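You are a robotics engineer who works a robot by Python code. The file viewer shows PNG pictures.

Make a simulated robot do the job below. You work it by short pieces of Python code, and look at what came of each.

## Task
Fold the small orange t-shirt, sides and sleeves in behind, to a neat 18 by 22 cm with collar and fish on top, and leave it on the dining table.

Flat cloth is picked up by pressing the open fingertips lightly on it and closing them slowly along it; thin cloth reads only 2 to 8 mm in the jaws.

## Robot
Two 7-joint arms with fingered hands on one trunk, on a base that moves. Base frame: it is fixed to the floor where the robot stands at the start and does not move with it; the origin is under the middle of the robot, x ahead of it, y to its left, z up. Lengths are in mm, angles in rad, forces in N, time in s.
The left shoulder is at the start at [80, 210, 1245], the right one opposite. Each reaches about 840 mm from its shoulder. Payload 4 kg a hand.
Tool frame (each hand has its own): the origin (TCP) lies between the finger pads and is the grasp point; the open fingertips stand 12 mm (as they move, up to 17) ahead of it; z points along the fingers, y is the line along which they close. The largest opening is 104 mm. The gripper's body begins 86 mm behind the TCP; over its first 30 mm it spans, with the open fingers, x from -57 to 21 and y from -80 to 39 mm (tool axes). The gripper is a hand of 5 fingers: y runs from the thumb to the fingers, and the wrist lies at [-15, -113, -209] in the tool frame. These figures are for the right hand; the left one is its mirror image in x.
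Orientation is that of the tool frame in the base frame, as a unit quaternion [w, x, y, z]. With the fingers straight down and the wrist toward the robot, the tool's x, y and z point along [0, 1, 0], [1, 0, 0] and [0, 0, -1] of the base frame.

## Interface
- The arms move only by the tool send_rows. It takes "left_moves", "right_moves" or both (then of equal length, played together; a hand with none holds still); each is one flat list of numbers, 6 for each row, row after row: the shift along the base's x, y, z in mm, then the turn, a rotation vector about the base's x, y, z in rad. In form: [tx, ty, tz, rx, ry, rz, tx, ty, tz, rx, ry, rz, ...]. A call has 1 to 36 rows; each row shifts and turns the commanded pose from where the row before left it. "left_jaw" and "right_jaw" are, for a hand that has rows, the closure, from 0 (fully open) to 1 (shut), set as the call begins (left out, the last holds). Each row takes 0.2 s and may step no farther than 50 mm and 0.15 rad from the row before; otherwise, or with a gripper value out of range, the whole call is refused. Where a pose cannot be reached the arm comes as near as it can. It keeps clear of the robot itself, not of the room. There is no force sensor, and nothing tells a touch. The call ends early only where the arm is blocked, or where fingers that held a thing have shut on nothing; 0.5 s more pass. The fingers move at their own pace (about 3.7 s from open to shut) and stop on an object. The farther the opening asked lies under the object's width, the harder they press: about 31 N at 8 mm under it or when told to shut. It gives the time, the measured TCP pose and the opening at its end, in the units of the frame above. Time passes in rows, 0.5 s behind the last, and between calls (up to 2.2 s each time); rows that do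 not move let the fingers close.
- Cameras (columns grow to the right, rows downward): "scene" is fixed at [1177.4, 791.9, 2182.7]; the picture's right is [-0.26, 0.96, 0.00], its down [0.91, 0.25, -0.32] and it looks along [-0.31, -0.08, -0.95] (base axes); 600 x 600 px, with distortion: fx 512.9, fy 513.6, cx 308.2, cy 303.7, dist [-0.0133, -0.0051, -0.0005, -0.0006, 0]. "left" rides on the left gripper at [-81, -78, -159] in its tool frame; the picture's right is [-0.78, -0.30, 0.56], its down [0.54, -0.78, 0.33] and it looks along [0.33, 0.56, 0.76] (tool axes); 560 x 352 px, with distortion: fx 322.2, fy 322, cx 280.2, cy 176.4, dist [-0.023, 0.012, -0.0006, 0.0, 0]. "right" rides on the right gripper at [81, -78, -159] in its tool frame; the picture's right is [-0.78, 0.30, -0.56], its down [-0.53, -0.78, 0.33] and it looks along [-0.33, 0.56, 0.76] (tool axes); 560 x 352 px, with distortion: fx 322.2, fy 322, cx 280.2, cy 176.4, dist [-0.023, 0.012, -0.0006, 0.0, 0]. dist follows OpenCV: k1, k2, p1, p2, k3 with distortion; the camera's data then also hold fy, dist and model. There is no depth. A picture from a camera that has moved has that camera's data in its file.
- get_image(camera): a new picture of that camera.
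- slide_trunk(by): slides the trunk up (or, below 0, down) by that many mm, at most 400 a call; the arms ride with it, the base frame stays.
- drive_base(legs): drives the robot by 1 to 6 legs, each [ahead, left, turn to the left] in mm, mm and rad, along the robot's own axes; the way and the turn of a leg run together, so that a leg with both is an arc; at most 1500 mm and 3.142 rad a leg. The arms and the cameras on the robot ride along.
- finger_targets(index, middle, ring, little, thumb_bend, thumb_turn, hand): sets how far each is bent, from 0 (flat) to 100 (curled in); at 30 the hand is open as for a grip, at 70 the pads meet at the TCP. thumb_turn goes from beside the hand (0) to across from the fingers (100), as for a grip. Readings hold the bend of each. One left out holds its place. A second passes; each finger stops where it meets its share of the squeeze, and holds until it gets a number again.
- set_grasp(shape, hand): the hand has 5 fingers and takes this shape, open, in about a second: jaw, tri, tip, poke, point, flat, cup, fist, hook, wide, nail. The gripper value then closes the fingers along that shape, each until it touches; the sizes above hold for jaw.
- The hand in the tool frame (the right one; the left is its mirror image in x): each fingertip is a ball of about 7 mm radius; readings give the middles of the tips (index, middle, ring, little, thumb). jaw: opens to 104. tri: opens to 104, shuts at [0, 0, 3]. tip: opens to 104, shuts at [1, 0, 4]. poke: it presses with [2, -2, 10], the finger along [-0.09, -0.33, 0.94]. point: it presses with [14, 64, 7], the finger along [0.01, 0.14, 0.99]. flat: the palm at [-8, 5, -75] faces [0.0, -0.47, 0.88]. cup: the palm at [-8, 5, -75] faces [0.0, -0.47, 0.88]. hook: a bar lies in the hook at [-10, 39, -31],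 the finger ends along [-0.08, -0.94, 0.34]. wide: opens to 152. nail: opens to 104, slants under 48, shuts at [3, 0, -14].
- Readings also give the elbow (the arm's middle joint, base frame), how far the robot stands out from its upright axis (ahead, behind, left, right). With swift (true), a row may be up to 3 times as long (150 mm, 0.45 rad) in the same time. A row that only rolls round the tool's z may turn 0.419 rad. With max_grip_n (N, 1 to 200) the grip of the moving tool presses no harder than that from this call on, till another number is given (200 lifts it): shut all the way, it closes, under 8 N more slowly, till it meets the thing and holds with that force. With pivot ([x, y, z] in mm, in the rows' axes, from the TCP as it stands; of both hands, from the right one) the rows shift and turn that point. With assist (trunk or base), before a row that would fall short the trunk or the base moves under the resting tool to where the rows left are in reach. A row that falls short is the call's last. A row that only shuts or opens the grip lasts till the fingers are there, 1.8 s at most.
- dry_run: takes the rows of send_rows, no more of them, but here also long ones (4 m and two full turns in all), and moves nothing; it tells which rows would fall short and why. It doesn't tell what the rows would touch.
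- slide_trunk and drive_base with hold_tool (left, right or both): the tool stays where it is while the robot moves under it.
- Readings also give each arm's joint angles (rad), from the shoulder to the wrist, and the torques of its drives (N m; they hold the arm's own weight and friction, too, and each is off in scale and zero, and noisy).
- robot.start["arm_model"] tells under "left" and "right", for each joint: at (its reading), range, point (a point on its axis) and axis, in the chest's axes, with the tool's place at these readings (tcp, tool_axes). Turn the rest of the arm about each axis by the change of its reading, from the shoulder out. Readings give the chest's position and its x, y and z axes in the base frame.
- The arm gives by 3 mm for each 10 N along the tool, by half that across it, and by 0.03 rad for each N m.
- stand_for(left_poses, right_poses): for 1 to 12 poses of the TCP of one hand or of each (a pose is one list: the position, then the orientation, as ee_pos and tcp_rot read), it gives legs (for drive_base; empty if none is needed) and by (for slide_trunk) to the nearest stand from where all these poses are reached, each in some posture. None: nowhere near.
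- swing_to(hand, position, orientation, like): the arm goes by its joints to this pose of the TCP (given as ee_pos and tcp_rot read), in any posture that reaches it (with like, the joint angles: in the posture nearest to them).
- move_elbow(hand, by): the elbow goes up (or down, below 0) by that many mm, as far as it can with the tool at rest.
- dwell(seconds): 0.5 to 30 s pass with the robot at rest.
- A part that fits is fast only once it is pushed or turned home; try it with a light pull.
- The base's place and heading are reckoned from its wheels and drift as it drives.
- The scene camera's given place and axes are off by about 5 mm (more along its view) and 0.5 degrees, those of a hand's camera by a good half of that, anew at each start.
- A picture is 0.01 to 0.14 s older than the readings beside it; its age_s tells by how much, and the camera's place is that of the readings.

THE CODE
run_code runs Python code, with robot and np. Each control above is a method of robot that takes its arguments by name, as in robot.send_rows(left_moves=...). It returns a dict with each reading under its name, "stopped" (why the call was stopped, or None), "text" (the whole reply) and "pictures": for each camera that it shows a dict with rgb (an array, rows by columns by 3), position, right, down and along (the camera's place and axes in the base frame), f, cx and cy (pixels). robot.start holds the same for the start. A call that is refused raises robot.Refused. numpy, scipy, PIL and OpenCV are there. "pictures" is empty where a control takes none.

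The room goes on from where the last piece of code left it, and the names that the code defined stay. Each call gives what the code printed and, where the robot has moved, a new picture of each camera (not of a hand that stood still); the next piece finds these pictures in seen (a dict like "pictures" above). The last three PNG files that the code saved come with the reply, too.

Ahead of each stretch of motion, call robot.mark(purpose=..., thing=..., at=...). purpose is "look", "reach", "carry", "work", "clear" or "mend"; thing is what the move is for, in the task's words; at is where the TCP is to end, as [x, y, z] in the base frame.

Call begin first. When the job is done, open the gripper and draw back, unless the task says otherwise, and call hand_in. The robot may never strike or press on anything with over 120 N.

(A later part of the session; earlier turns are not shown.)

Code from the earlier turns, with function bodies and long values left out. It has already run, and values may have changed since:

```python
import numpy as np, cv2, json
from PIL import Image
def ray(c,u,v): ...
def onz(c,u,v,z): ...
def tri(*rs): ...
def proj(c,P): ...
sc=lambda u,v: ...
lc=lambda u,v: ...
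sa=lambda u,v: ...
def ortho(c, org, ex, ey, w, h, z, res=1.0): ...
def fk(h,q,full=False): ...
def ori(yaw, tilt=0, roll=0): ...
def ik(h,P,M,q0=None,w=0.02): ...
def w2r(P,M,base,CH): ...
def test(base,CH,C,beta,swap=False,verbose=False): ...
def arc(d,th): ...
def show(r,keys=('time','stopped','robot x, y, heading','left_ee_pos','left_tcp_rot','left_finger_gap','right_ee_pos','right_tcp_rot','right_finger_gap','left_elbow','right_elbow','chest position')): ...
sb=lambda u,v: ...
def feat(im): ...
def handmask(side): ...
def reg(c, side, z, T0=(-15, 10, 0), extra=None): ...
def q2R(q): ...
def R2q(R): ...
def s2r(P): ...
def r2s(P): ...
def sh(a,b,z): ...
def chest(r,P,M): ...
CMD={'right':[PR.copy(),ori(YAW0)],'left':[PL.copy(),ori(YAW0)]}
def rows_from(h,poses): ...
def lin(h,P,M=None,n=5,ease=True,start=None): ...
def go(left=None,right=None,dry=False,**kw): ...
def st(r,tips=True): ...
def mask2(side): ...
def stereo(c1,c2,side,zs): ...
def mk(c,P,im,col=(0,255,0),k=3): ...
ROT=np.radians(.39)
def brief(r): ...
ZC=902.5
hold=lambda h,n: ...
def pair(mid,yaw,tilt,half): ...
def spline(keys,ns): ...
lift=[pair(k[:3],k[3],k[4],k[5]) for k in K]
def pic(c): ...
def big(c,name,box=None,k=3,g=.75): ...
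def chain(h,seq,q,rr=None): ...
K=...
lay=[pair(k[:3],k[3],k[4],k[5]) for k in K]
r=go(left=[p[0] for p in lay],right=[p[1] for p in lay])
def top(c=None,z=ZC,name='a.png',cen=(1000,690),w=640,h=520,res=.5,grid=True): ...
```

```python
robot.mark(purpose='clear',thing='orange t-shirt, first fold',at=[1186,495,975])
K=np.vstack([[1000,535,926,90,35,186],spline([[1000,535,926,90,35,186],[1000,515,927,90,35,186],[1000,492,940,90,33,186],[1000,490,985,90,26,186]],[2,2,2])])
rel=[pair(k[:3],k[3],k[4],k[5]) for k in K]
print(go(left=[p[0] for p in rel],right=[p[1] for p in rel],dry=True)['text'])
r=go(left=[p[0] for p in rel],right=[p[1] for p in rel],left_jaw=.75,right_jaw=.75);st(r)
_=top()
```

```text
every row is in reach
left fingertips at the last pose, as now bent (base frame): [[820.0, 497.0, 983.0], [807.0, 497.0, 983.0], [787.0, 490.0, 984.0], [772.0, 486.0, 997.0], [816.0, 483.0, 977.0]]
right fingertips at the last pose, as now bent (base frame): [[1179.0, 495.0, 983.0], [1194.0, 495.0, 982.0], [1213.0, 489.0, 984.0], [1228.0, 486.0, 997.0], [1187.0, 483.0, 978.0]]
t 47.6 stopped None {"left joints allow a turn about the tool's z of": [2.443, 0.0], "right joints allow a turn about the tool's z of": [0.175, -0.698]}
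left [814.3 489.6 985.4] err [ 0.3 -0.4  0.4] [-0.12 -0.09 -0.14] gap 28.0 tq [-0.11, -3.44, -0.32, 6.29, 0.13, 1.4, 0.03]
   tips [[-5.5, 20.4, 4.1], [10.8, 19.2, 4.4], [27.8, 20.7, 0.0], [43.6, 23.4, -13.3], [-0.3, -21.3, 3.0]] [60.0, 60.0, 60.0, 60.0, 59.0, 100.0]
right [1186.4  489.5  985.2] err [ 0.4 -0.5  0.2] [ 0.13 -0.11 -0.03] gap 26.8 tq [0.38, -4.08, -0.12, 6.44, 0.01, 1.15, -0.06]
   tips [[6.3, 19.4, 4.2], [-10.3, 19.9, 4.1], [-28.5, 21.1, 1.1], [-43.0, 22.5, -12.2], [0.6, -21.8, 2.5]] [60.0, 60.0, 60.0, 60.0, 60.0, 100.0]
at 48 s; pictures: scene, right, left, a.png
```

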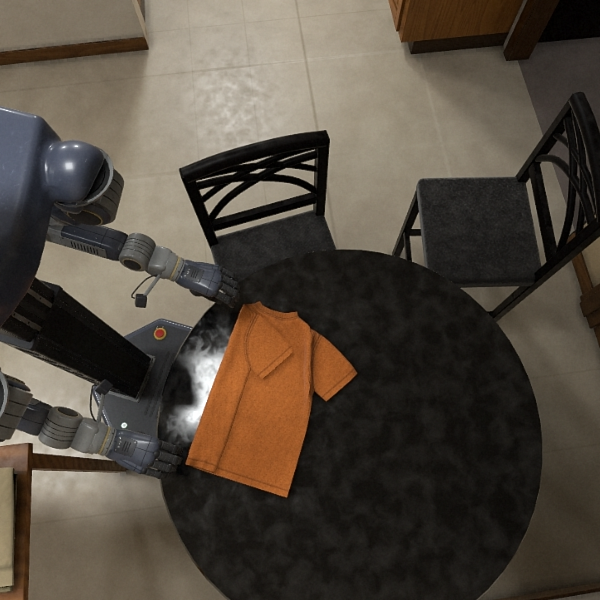

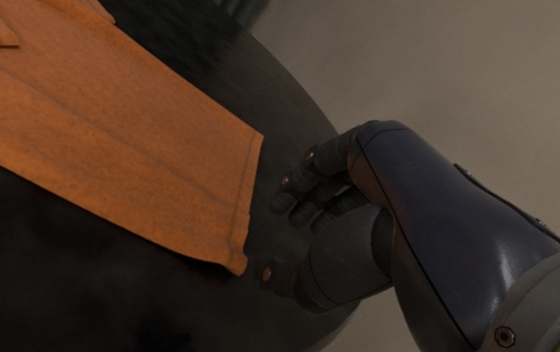

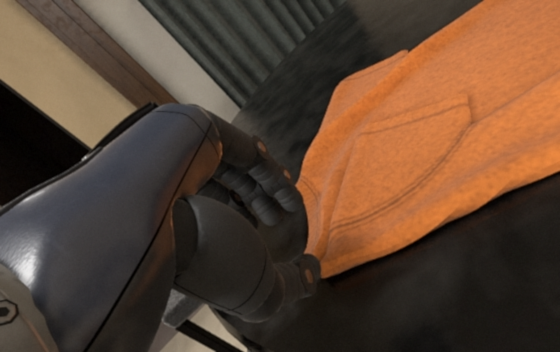

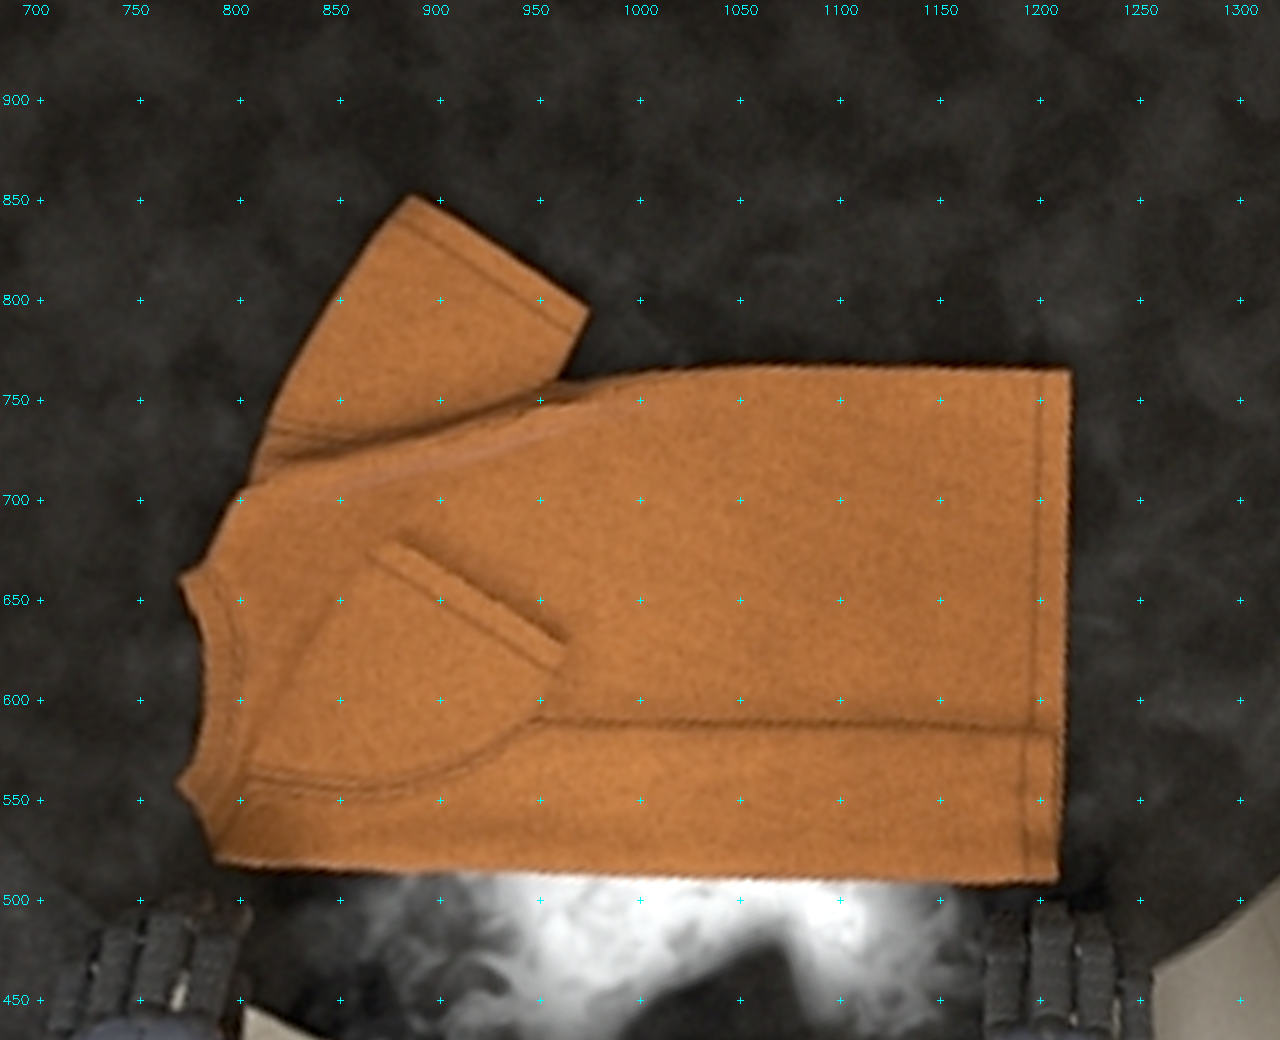

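```python
def hp(keys,ns):
    return [(k[:3].copy(),ori(k[3],k[4])) for k in spline(keys,ns)]
l=hp([[814,490,985,90,26],[850,640,1000,90,12],[890,795,975,90,1],[895,818.5,940,90,0]],[4,4,3])
rt=hp([[1186,490,985,90,26],[1189,605,995,90,12],[1193,722,972,90,1],[1193,740.5,940,90,0]],[4,4,3])
print(go(left=l,right=rt,dry=True)['text'])
robot.mark(purpose='reach',thing='orange t-shirt, far cuff and hem corner',at=[1193,740,912])
r=go(left=l,right=rt);st(r)
def tipsW(r,h): return np.array(r[h+'_ee_pos'])+np.array(r[h+'_fingertips'])@q2R(r[h+'_tcp_rot']).T
def htop(r,h,z=ZC,w=200,res=.25,cen=None):
    c=pic(h);cen=np.round(np.array(r[h+'_ee_pos'])[:2]) if cen is None else np.array(cen)
    o=top(c,z,None,cen,w,w,res).copy()
    for t in tipsW(r,h)[[0,1,2,4]]:
        cv2.circle(o,(int((t[0]-cen[0]+w/2)/res),int((cen[1]+w/2-t[1])/res)),int(7/res),(0,255,0),1)
    return o
Image.fromarray(np.hstack([htop(r,'left',ZC+2),htop(r,'right',ZC)])).save('a.png')
```

```text
every row is in reach
left fingertips at the last pose, as now bent (base frame): [[901.0, 838.0, 936.0], [884.0, 838.0, 936.0], [867.0, 839.0, 940.0], [852.0, 841.0, 953.0], [895.0, 797.0, 937.0]]
right fingertips at the last pose, as now bent (base frame): [[1187.0, 760.0, 936.0], [1204.0, 760.0, 936.0], [1221.0, 761.0, 939.0], [1236.0, 762.0, 952.0], [1193.0, 719.0, 937.0]]
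t 50.9 stopped None {"left joints allow a turn about the tool's z of": [1.571, -1.396], "right joints allow a turn about the tool's z of": [2.618, -2.269]}
left [895.1 818.5 939.8] err [ 0.1  0.  -0.2] [ 0. -0.  0.] gap 28.0 tq [0.51, 13.4, 1.92, 5.42, -0.44, 0.75, -0.1]
   tips [[-5.5, 20.4, 4.1], [10.8, 19.2, 4.4], [27.8, 20.7, 0.0], [43.6, 23.4, -13.3], [-0.3, -21.3, 3.0]] [60.0, 60.0, 60.0, 60.0, 59.0, 100.0]
right [1192.8  739.9  939.4] err [-0.2 -0.6 -0.6] [-0.11 -0.11 -0.11] gap 26.6 tq [0.25, 8.87, 0.41, 5.68, -0.1, 0.8, 0.02]
   tips [[6.3, 19.4, 4.2], [-10.3, 19.9, 4.1], [-28.5, 21.1, 1.1], [-43.0, 22.5, -12.2], [0.6, -21.8, 2.5]] [60.0, 60.0, 60.0, 60.0, 60.0, 100.0]
at 51 s; pictures: scene, right, left, a.png
```

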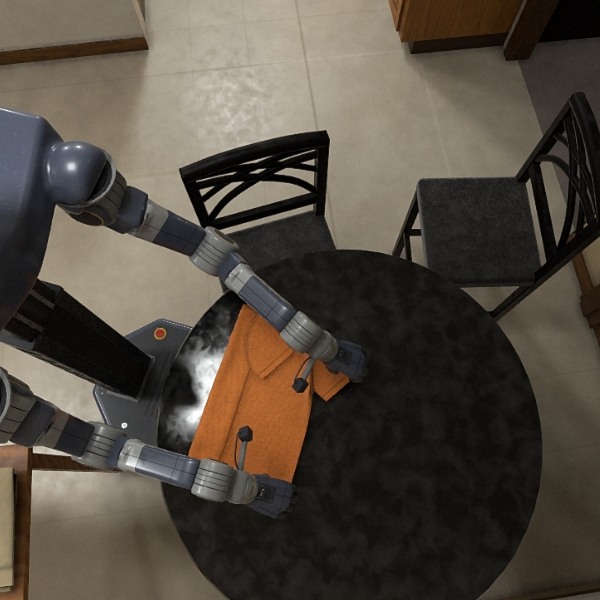

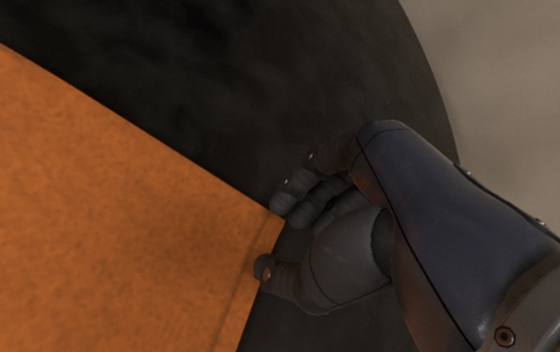

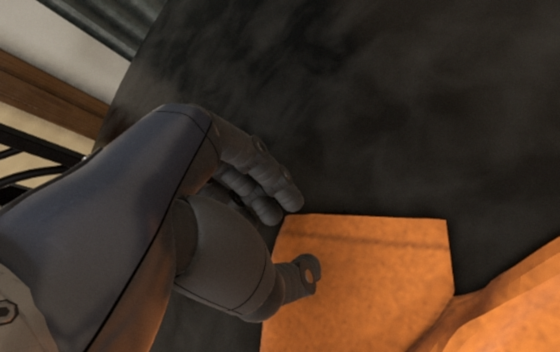

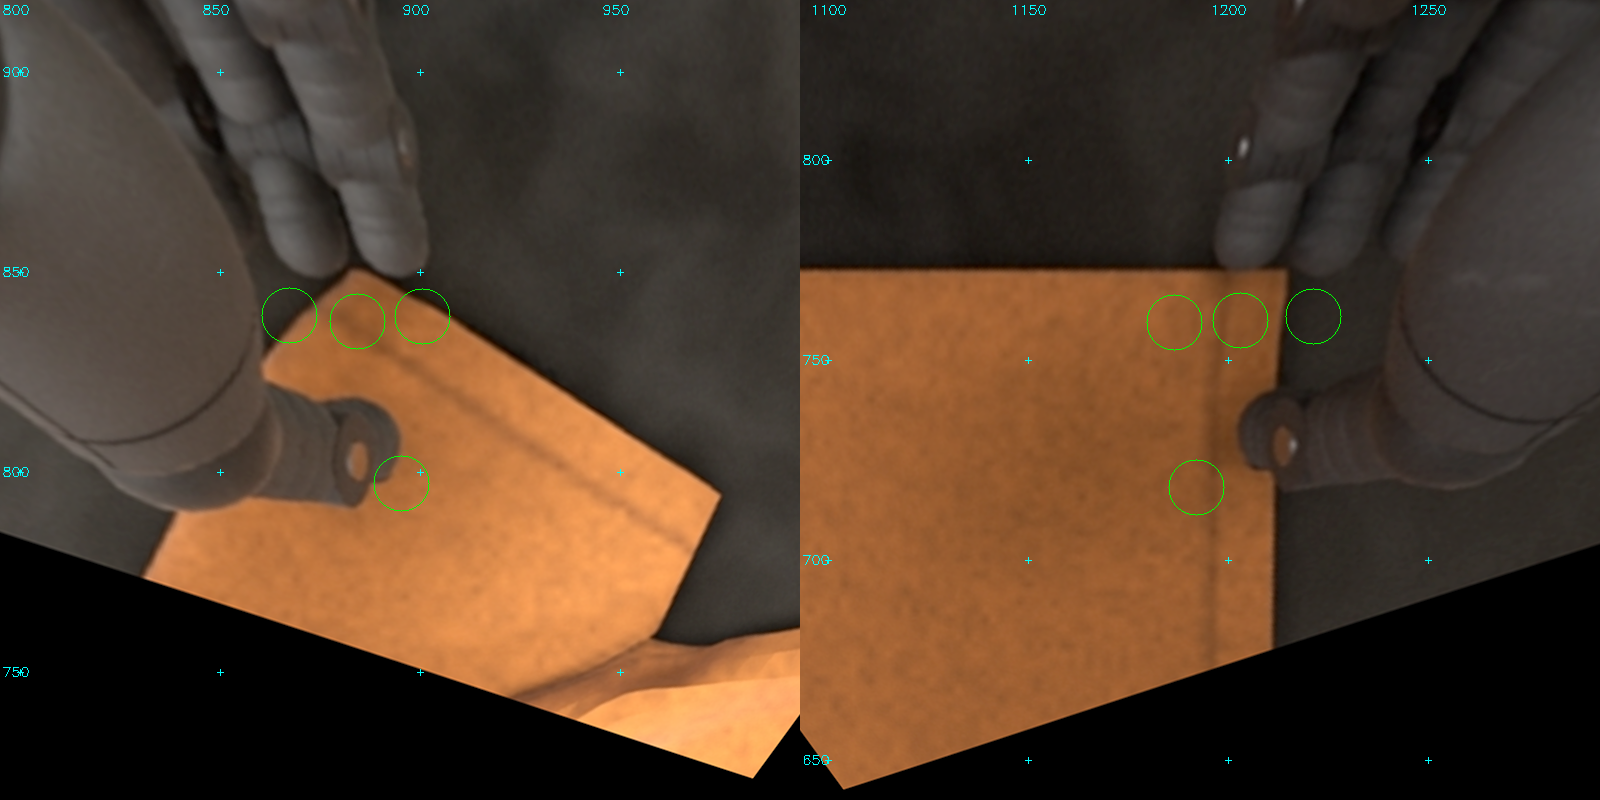

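```python
r=go(left=lin('left',[893,818,919],n=3)+lin('left',[893,818,911.3],n=2,start=(np.array([893,818,919.]),ori(90))),
     right=lin('right',[1193,743.5,919],n=3)+lin('right',[1193,743.5,911.3],n=2,start=(np.array([1193,743.5,919.]),ori(90))));brief(r)
robot.mark(purpose='work',thing='orange t-shirt, pinch far cuff and hem corner',at=[1193,731,911])
r=go(left=hold('left',6),right=lin('right',[1193,732,911.3],n=4,ease=False)+[(np.array([1193,732,911.3]),ori(90))]*2,left_jaw=1,right_jaw=1);st(r)
big(pic('left'),'a.png',(200,120,560,352),3);big(pic('right'),'b.png',(60,120,420,352),3);_=top(name='c.png')
```

```text
l cmd 911.3 err [-0.2  0.2  1.8] tq [0.39, 11.01, 1.83, 4.01, -0.23, 0.42, -0.13] tipz [4.1, 4.4, 0.0, -13.3, 3.0] 28.0
r cmd 911.3 err [ 0.1 -0.3  2.2] tq [-0.02, 7.77, 0.5, 3.75, -0.15, 0.47, -0.01] tipz [4.2, 4.1, 1.1, -12.2, 2.5] 26.9
t 54.0 stopped stopped in row 5 (left hand): the held thing left the tool; the commanded pose is now the measured one {"left joints allow a turn about the tool's z of": [1.396, -1.222], "right joints allow a turn about the tool's z of": [2.618, -2.269], 'stopped in row 5 (left hand)': 'the held thing left the tool; the commanded pose is now the measured one'}
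left [893.2 818.8 914.3] err [0.2 0.8 3. ] [ 0.11 -0.    0.  ] gap 0.0 tq [0.55, 12.68, 1.81, 4.72, -0.14, 0.38, -0.09]
   tips [[-7.4, 5.4, 4.9], [10.3, 2.5, 5.3], [28.2, 0.7, 1.4], [43.0, 1.9, -12.0], [-0.2, -4.8, 3.7]] [68.0, 71.0, 72.0, 72.0, 32.0, 100.0]
right [1192.7  732.2  914.4] err [-0.3  0.2  3.1] [ 0.11 -0.11 -0.11] gap 0.0 tq [0.36, 7.37, 0.44, 4.34, -0.16, 0.39, -0.07]
   tips [[5.9, 3.9, 5.0], [-11.6, 2.0, 4.8], [-28.3, -1.3, 0.5], [-41.6, 2.6, -12.1], [-0.5, -10.2, 4.0]] [69.0, 71.0, 72.0, 72.0, 70.0, 100.0]
at 55 s; pictures: scene, right, left, a.png, b.png, c.png
```

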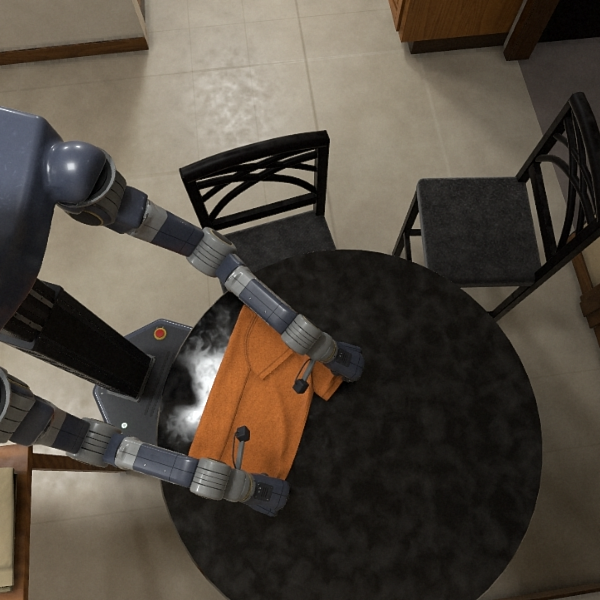

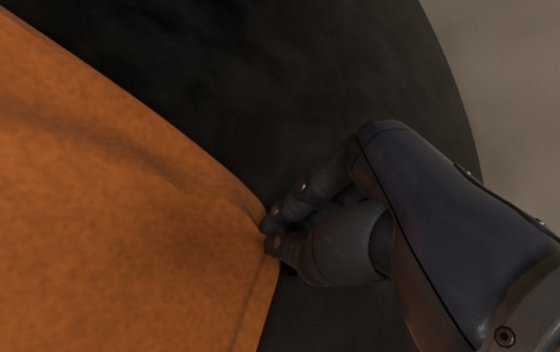

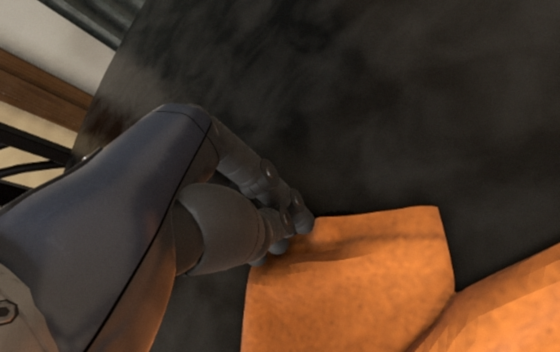

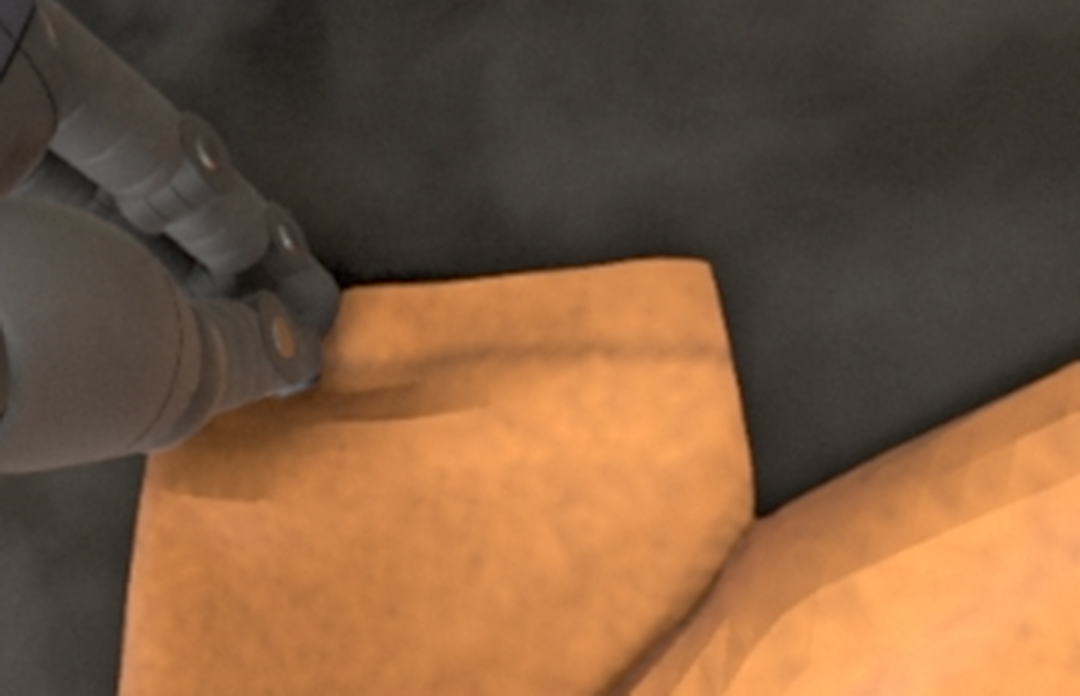

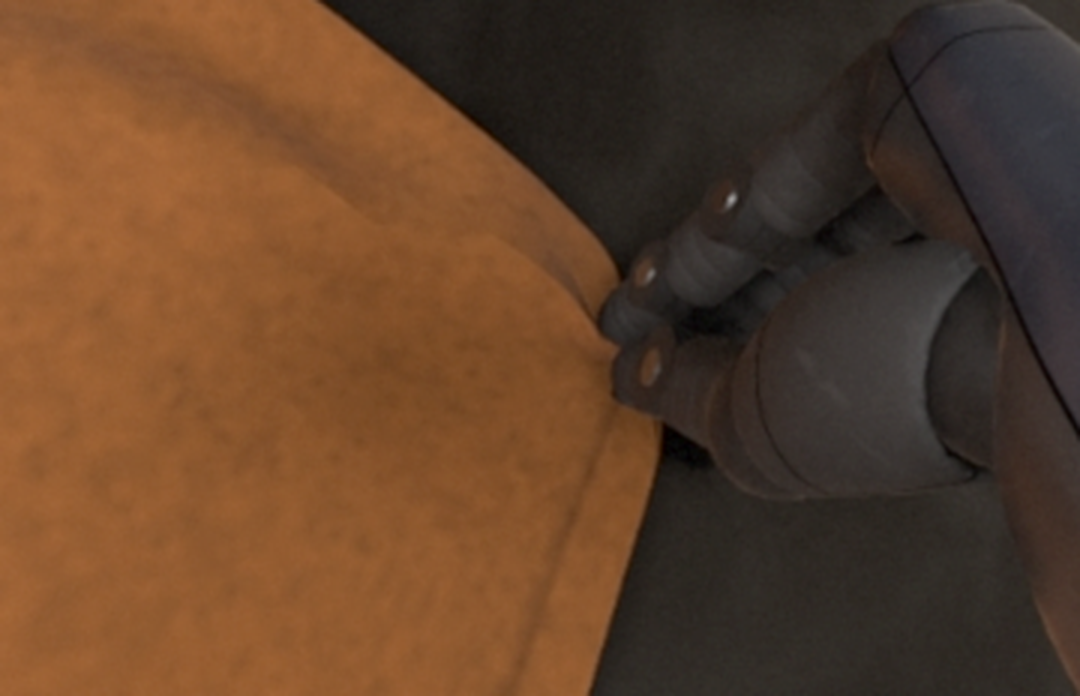

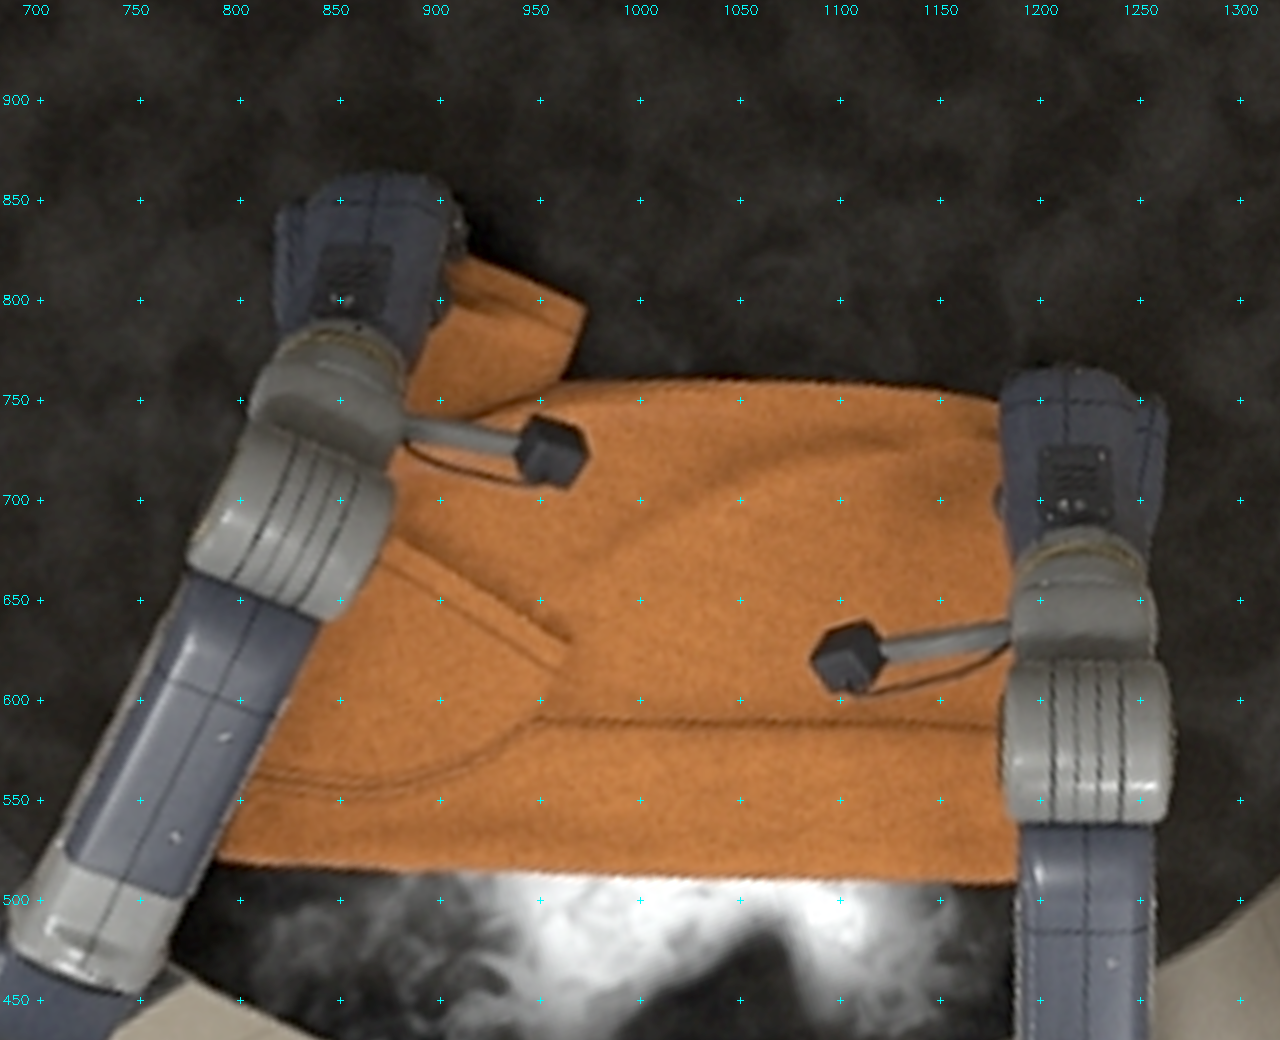

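```python
x=robot.get_image(camera='left');print(x['text'])
def avg(cam,n=4):
    cs=[pic(cam) for _ in range(n)];c=dict(cs[-1]);c['rgb']=np.mean([k['rgb'] for k in cs],0).astype(np.uint8);return c
big(avg('left'),'a.png',(220,170,380,290),9,.55);big(avg('right'),'b.png',(190,170,350,290),9,.55)
```

```text
taken
at 55 s; pictures: a.png, b.png
```

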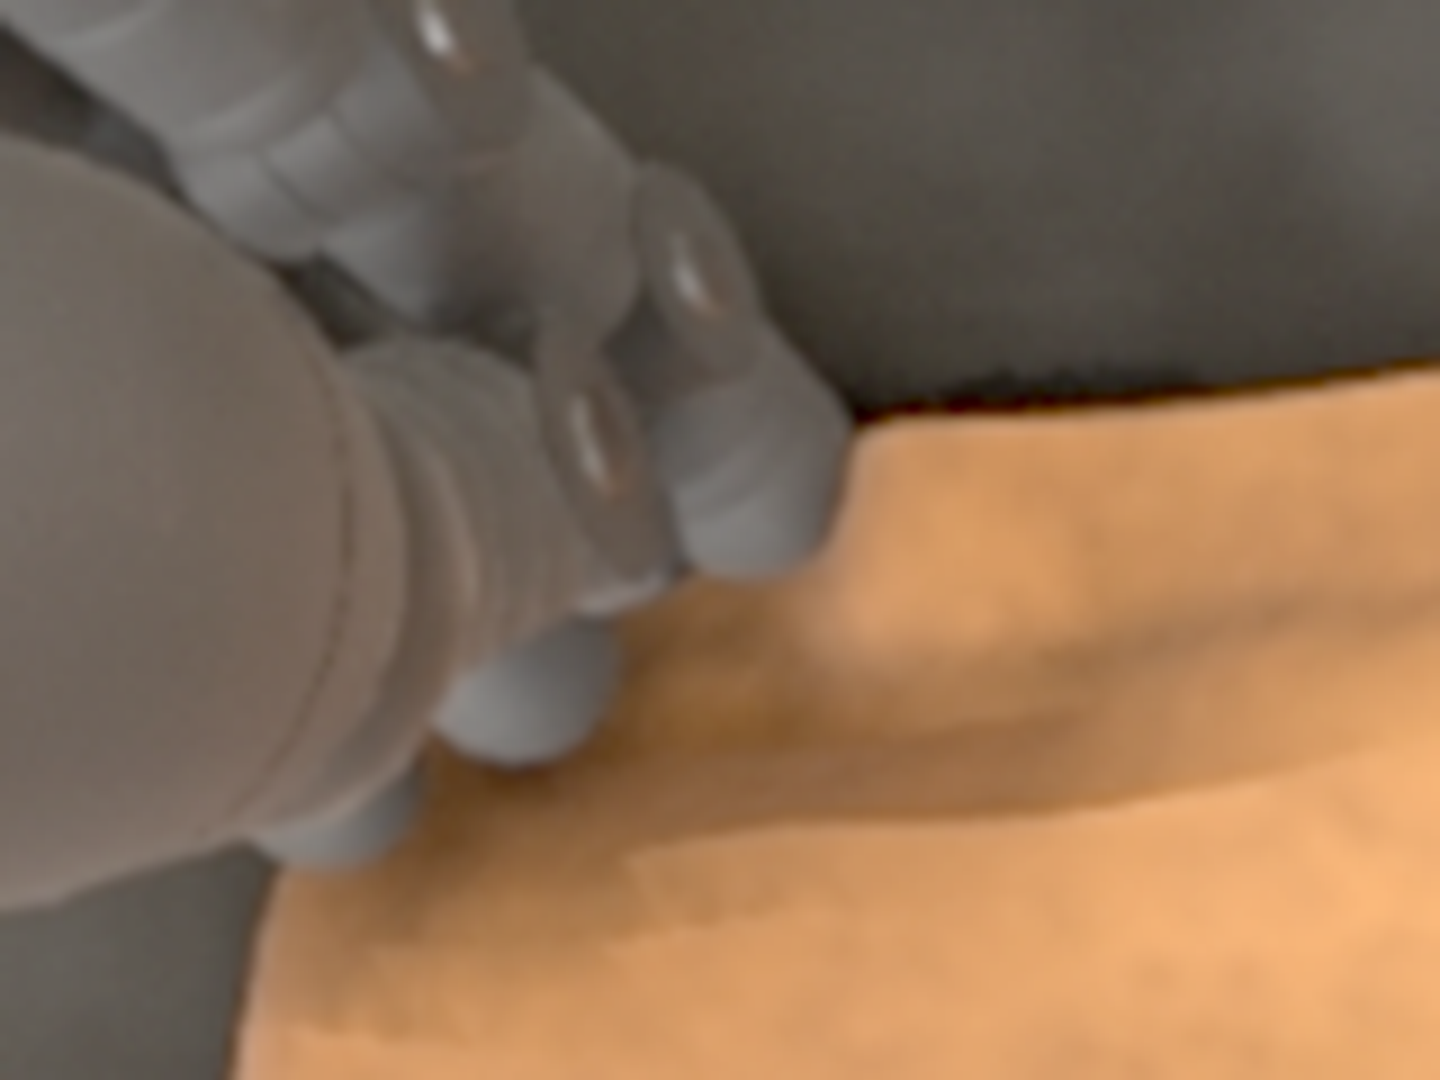

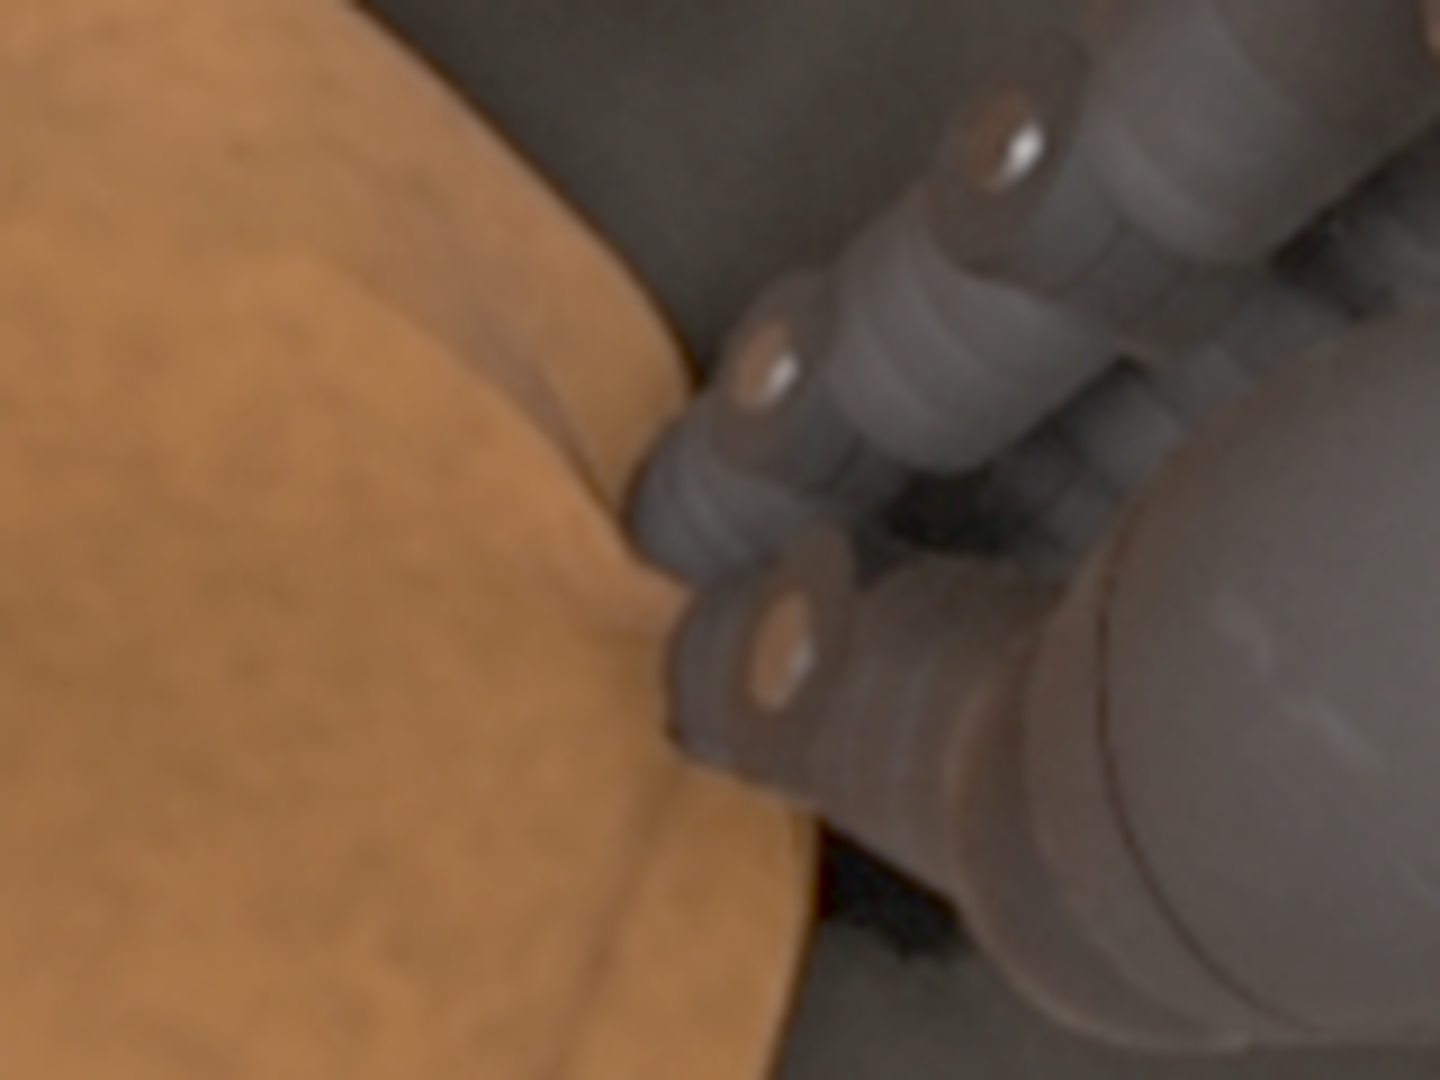

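```python
def sync(r,hs=('left','right')):
    for h in hs: CMD[h]=[np.array(r[h+'_ee_pos']),q2R(r[h+'_tcp_rot'])]
sync(r)
robot.mark(purpose='mend',thing='orange t-shirt, far cuff: pinch anew',at=[893,800,911])
l=lin('left',[893,818,924],ori(90,1),n=2)
l+=lin('left',[893,802,926],ori(90,2.5),n=5,start=l[-1])
r=go(left=l,left_jaw=.6);st(r)
Image.fromarray(np.hstack([htop(r,'left',ZC+2),htop(r,'right',ZC)])).save('a.png')
```

```text
t 56.5 stopped None {"left joints allow a turn about the tool's z of": [1.745, -1.571]}
left [892.8 801.6 924.7] err [-0.2 -0.4 -1.3] [-0.21 -0.23 -0.  ] gap 40.8 tq [0.21, 12.72, 2.1, 5.55, -0.45, 0.83, -0.03]
   tips [[-6.2, 28.6, 4.4], [11.3, 28.0, 3.5], [27.6, 28.3, 0.1], [42.9, 30.0, -11.9], [-0.7, -28.1, 3.3]] [54.0, 54.0, 54.0, 54.0, 54.0, 100.0]
right [1192.8  732.   914. ] err [ 0.1 -0.2 -0.4] [-0.11  0.   -0.  ] gap 0.0 tq [0.26, 7.47, 0.5, 4.36, -0.13, 0.48, -0.01]
   tips [[6.0, 2.7, 4.0], [-12.1, 1.4, 3.5], [-28.3, -1.3, 0.5], [-41.6, 2.6, -12.1], [-0.5, -4.2, 3.1]] [69.0, 71.0, 72.0, 72.0, 70.0, 100.0]
at 57 s; pictures: scene, left, a.png
```

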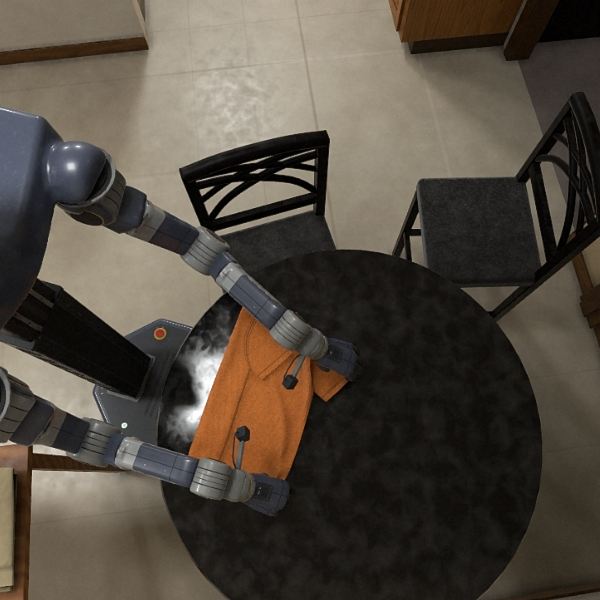

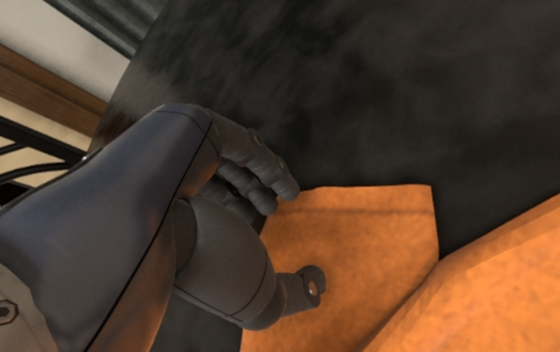

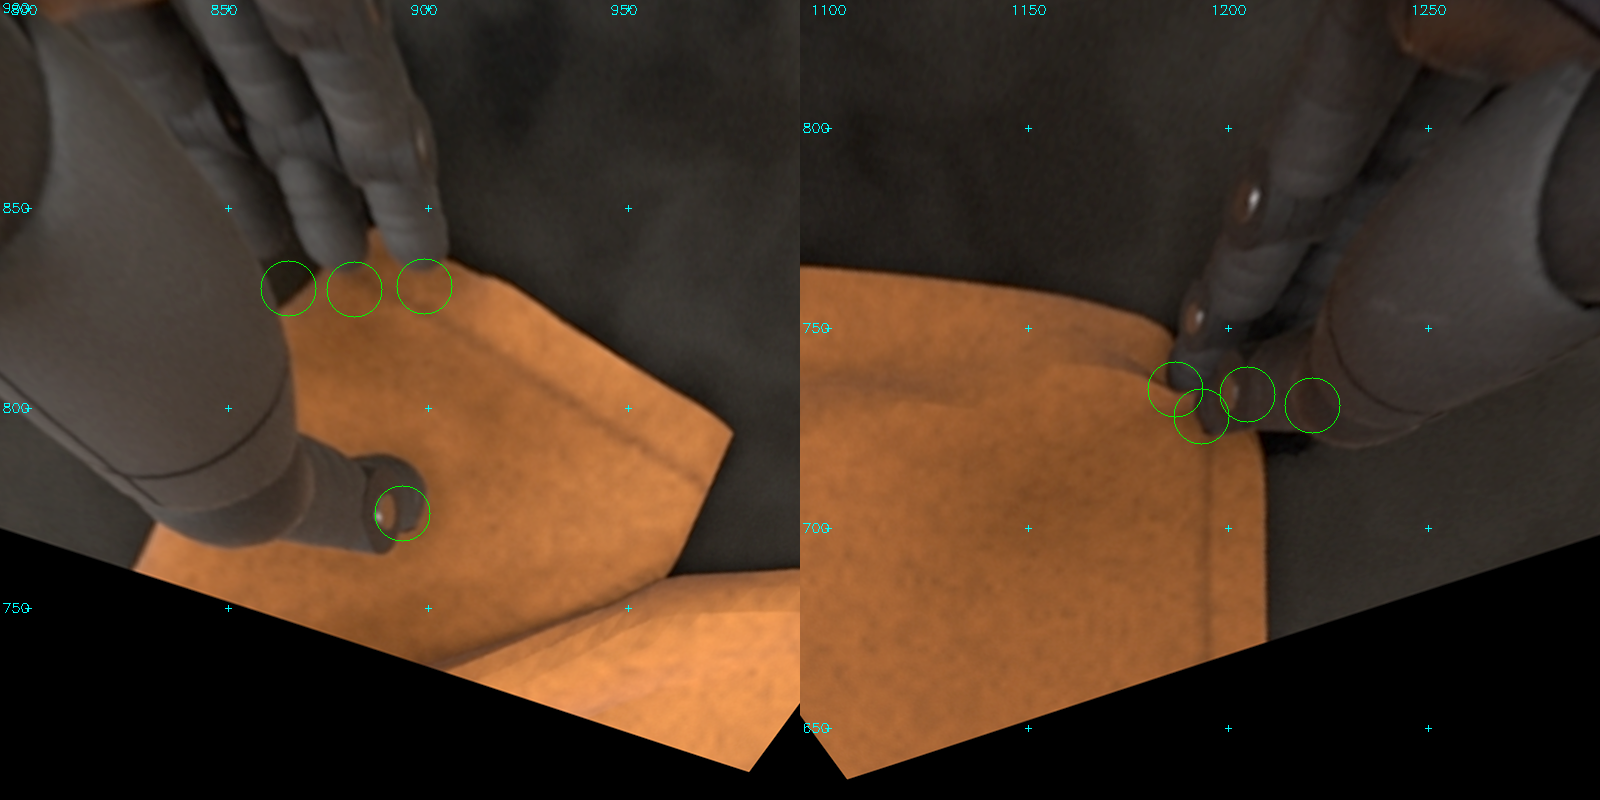

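```python
CMD['left'][0]=CMD['left'][0]+[0,0,-1.0]
l=lin('left',[892,805,917],ori(90,1.8),n=2);l+=lin('left',[892,805,910],n=2,M=ori(90,1.8),start=l[-1])
r=go(left=l);st(r)
r=go(left=hold('left',2),left_jaw=1,max_grip_n=15);st(r)
big(pic('left'),'a.png',(200,120,560,352),3,.6);big(pic('right'),'b.png',(190,170,350,290),6,.55)
```

```text
t 57.8 stopped None {"left joints allow a turn about the tool's z of": [1.571, -1.396]}
left [892.2 805.2 913.6] err [0.2 0.2 3.6] [-0.08  0.11  0.  ] gap 41.4 tq [-0.03, 10.1, 1.42, 3.13, -0.11, 0.19, -0.15]
   tips [[-6.2, 28.6, 4.4], [11.3, 28.0, 3.5], [27.6, 28.3, 0.1], [42.9, 30.0, -11.9], [-0.3, -29.1, 3.4]] [54.0, 54.0, 54.0, 54.0, 54.0, 100.0]
right [1192.9  731.5  914. ] err [ 0.2 -0.7 -0.4] [-0.11 -0.    0.11] gap 0.0 tq [0.21, 7.73, 0.5, 4.14, -0.13, 0.39, -0.03]
   tips [[6.0, 2.7, 4.0], [-12.1, 1.4, 3.5], [-28.3, -1.3, 0.5], [-41.6, 2.6, -12.1], [-0.5, -4.2, 3.1]] [69.0, 71.0, 72.0, 72.0, 70.0, 100.0]
t 60.3 stopped None {"left joints allow a turn about the tool's z of": [1.571, -1.396]}
left [892.2 805.1 913.8] err [0.2 0.1 3.8] [0.03 0.11 0.  ] gap 0.0 tq [0.25, 9.47, 1.32, 3.54, -0.34, 0.4, -0.12]
   tips [[-6.8, 4.1, 5.6], [12.0, 2.3, 4.2], [27.4, -1.3, 0.5], [43.1, 1.7, -12.1], [-0.4, -10.0, 3.5]] [70.0, 71.0, 72.0, 72.0, 70.0, 100.0]
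right [1192.9  731.5  914. ] err [ 0.2 -0.7 -0.4] [-0.11  0.   -0.  ] gap 0.0 tq [0.33, 7.3, 0.53, 4.47, -0.1, 0.49, -0.03]
   tips [[6.0, 2.7, 4.0], [-12.1, 1.4, 3.5], [-28.3, -1.3, 0.5], [-41.6, 2.6, -12.1], [-0.5, -4.2, 3.1]] [70.0, 71.0, 72.0, 72.0, 70.0, 100.0]
at 60 s; pictures: scene, left, a.png, b.png
```

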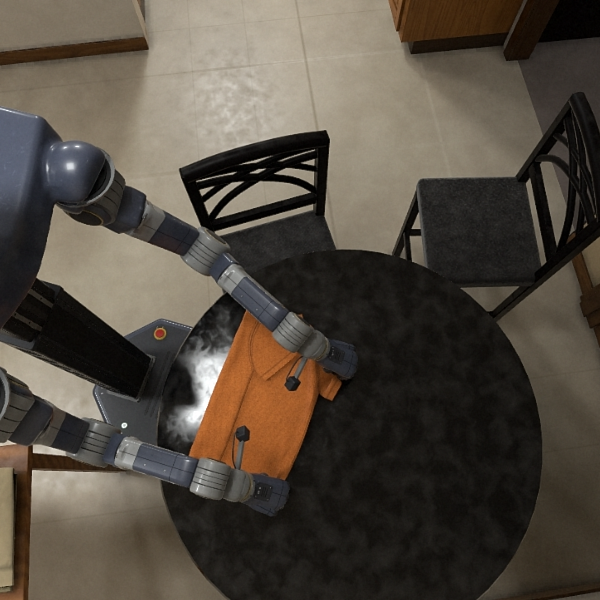

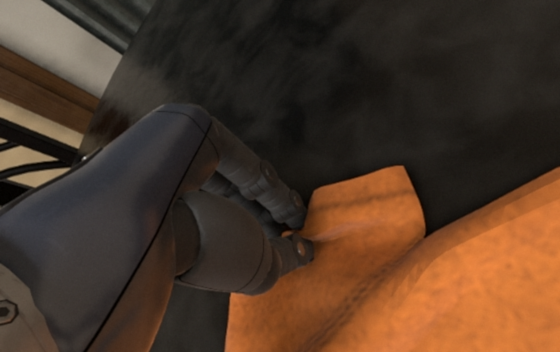

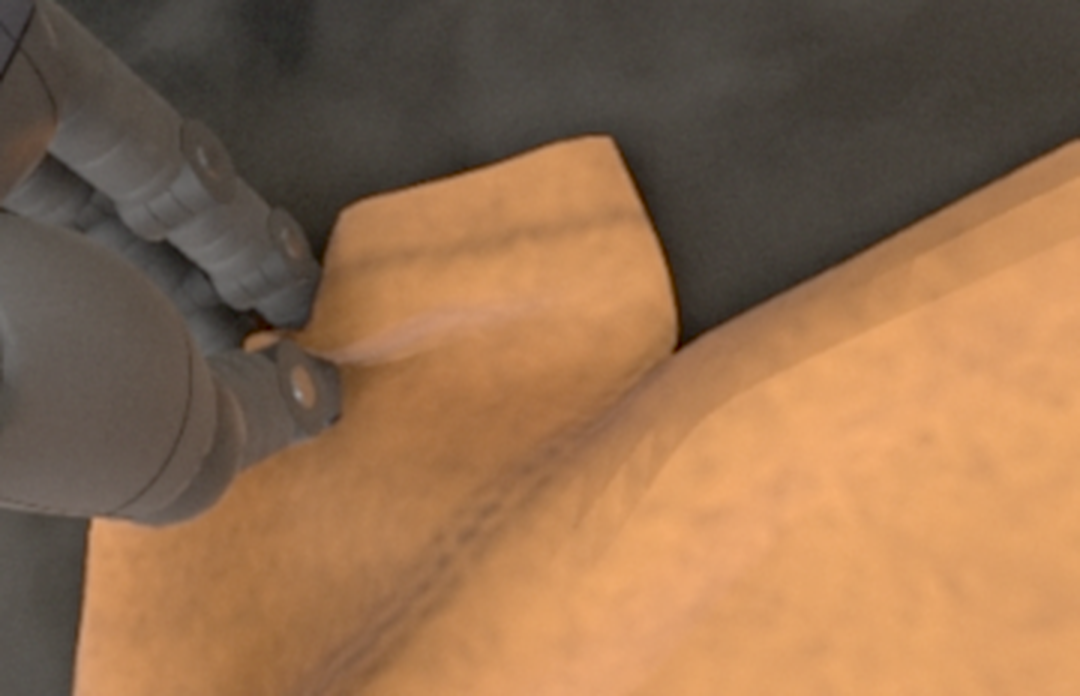

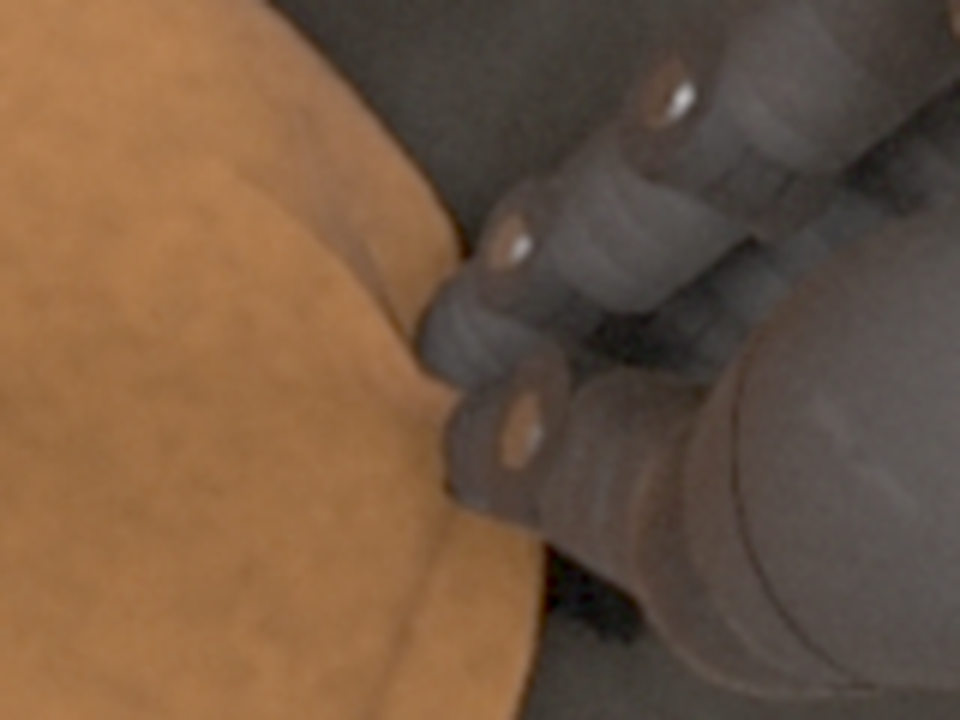

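```python
_=top(avg('scene'))
```

```text
at 60 s; pictures: a.png
```

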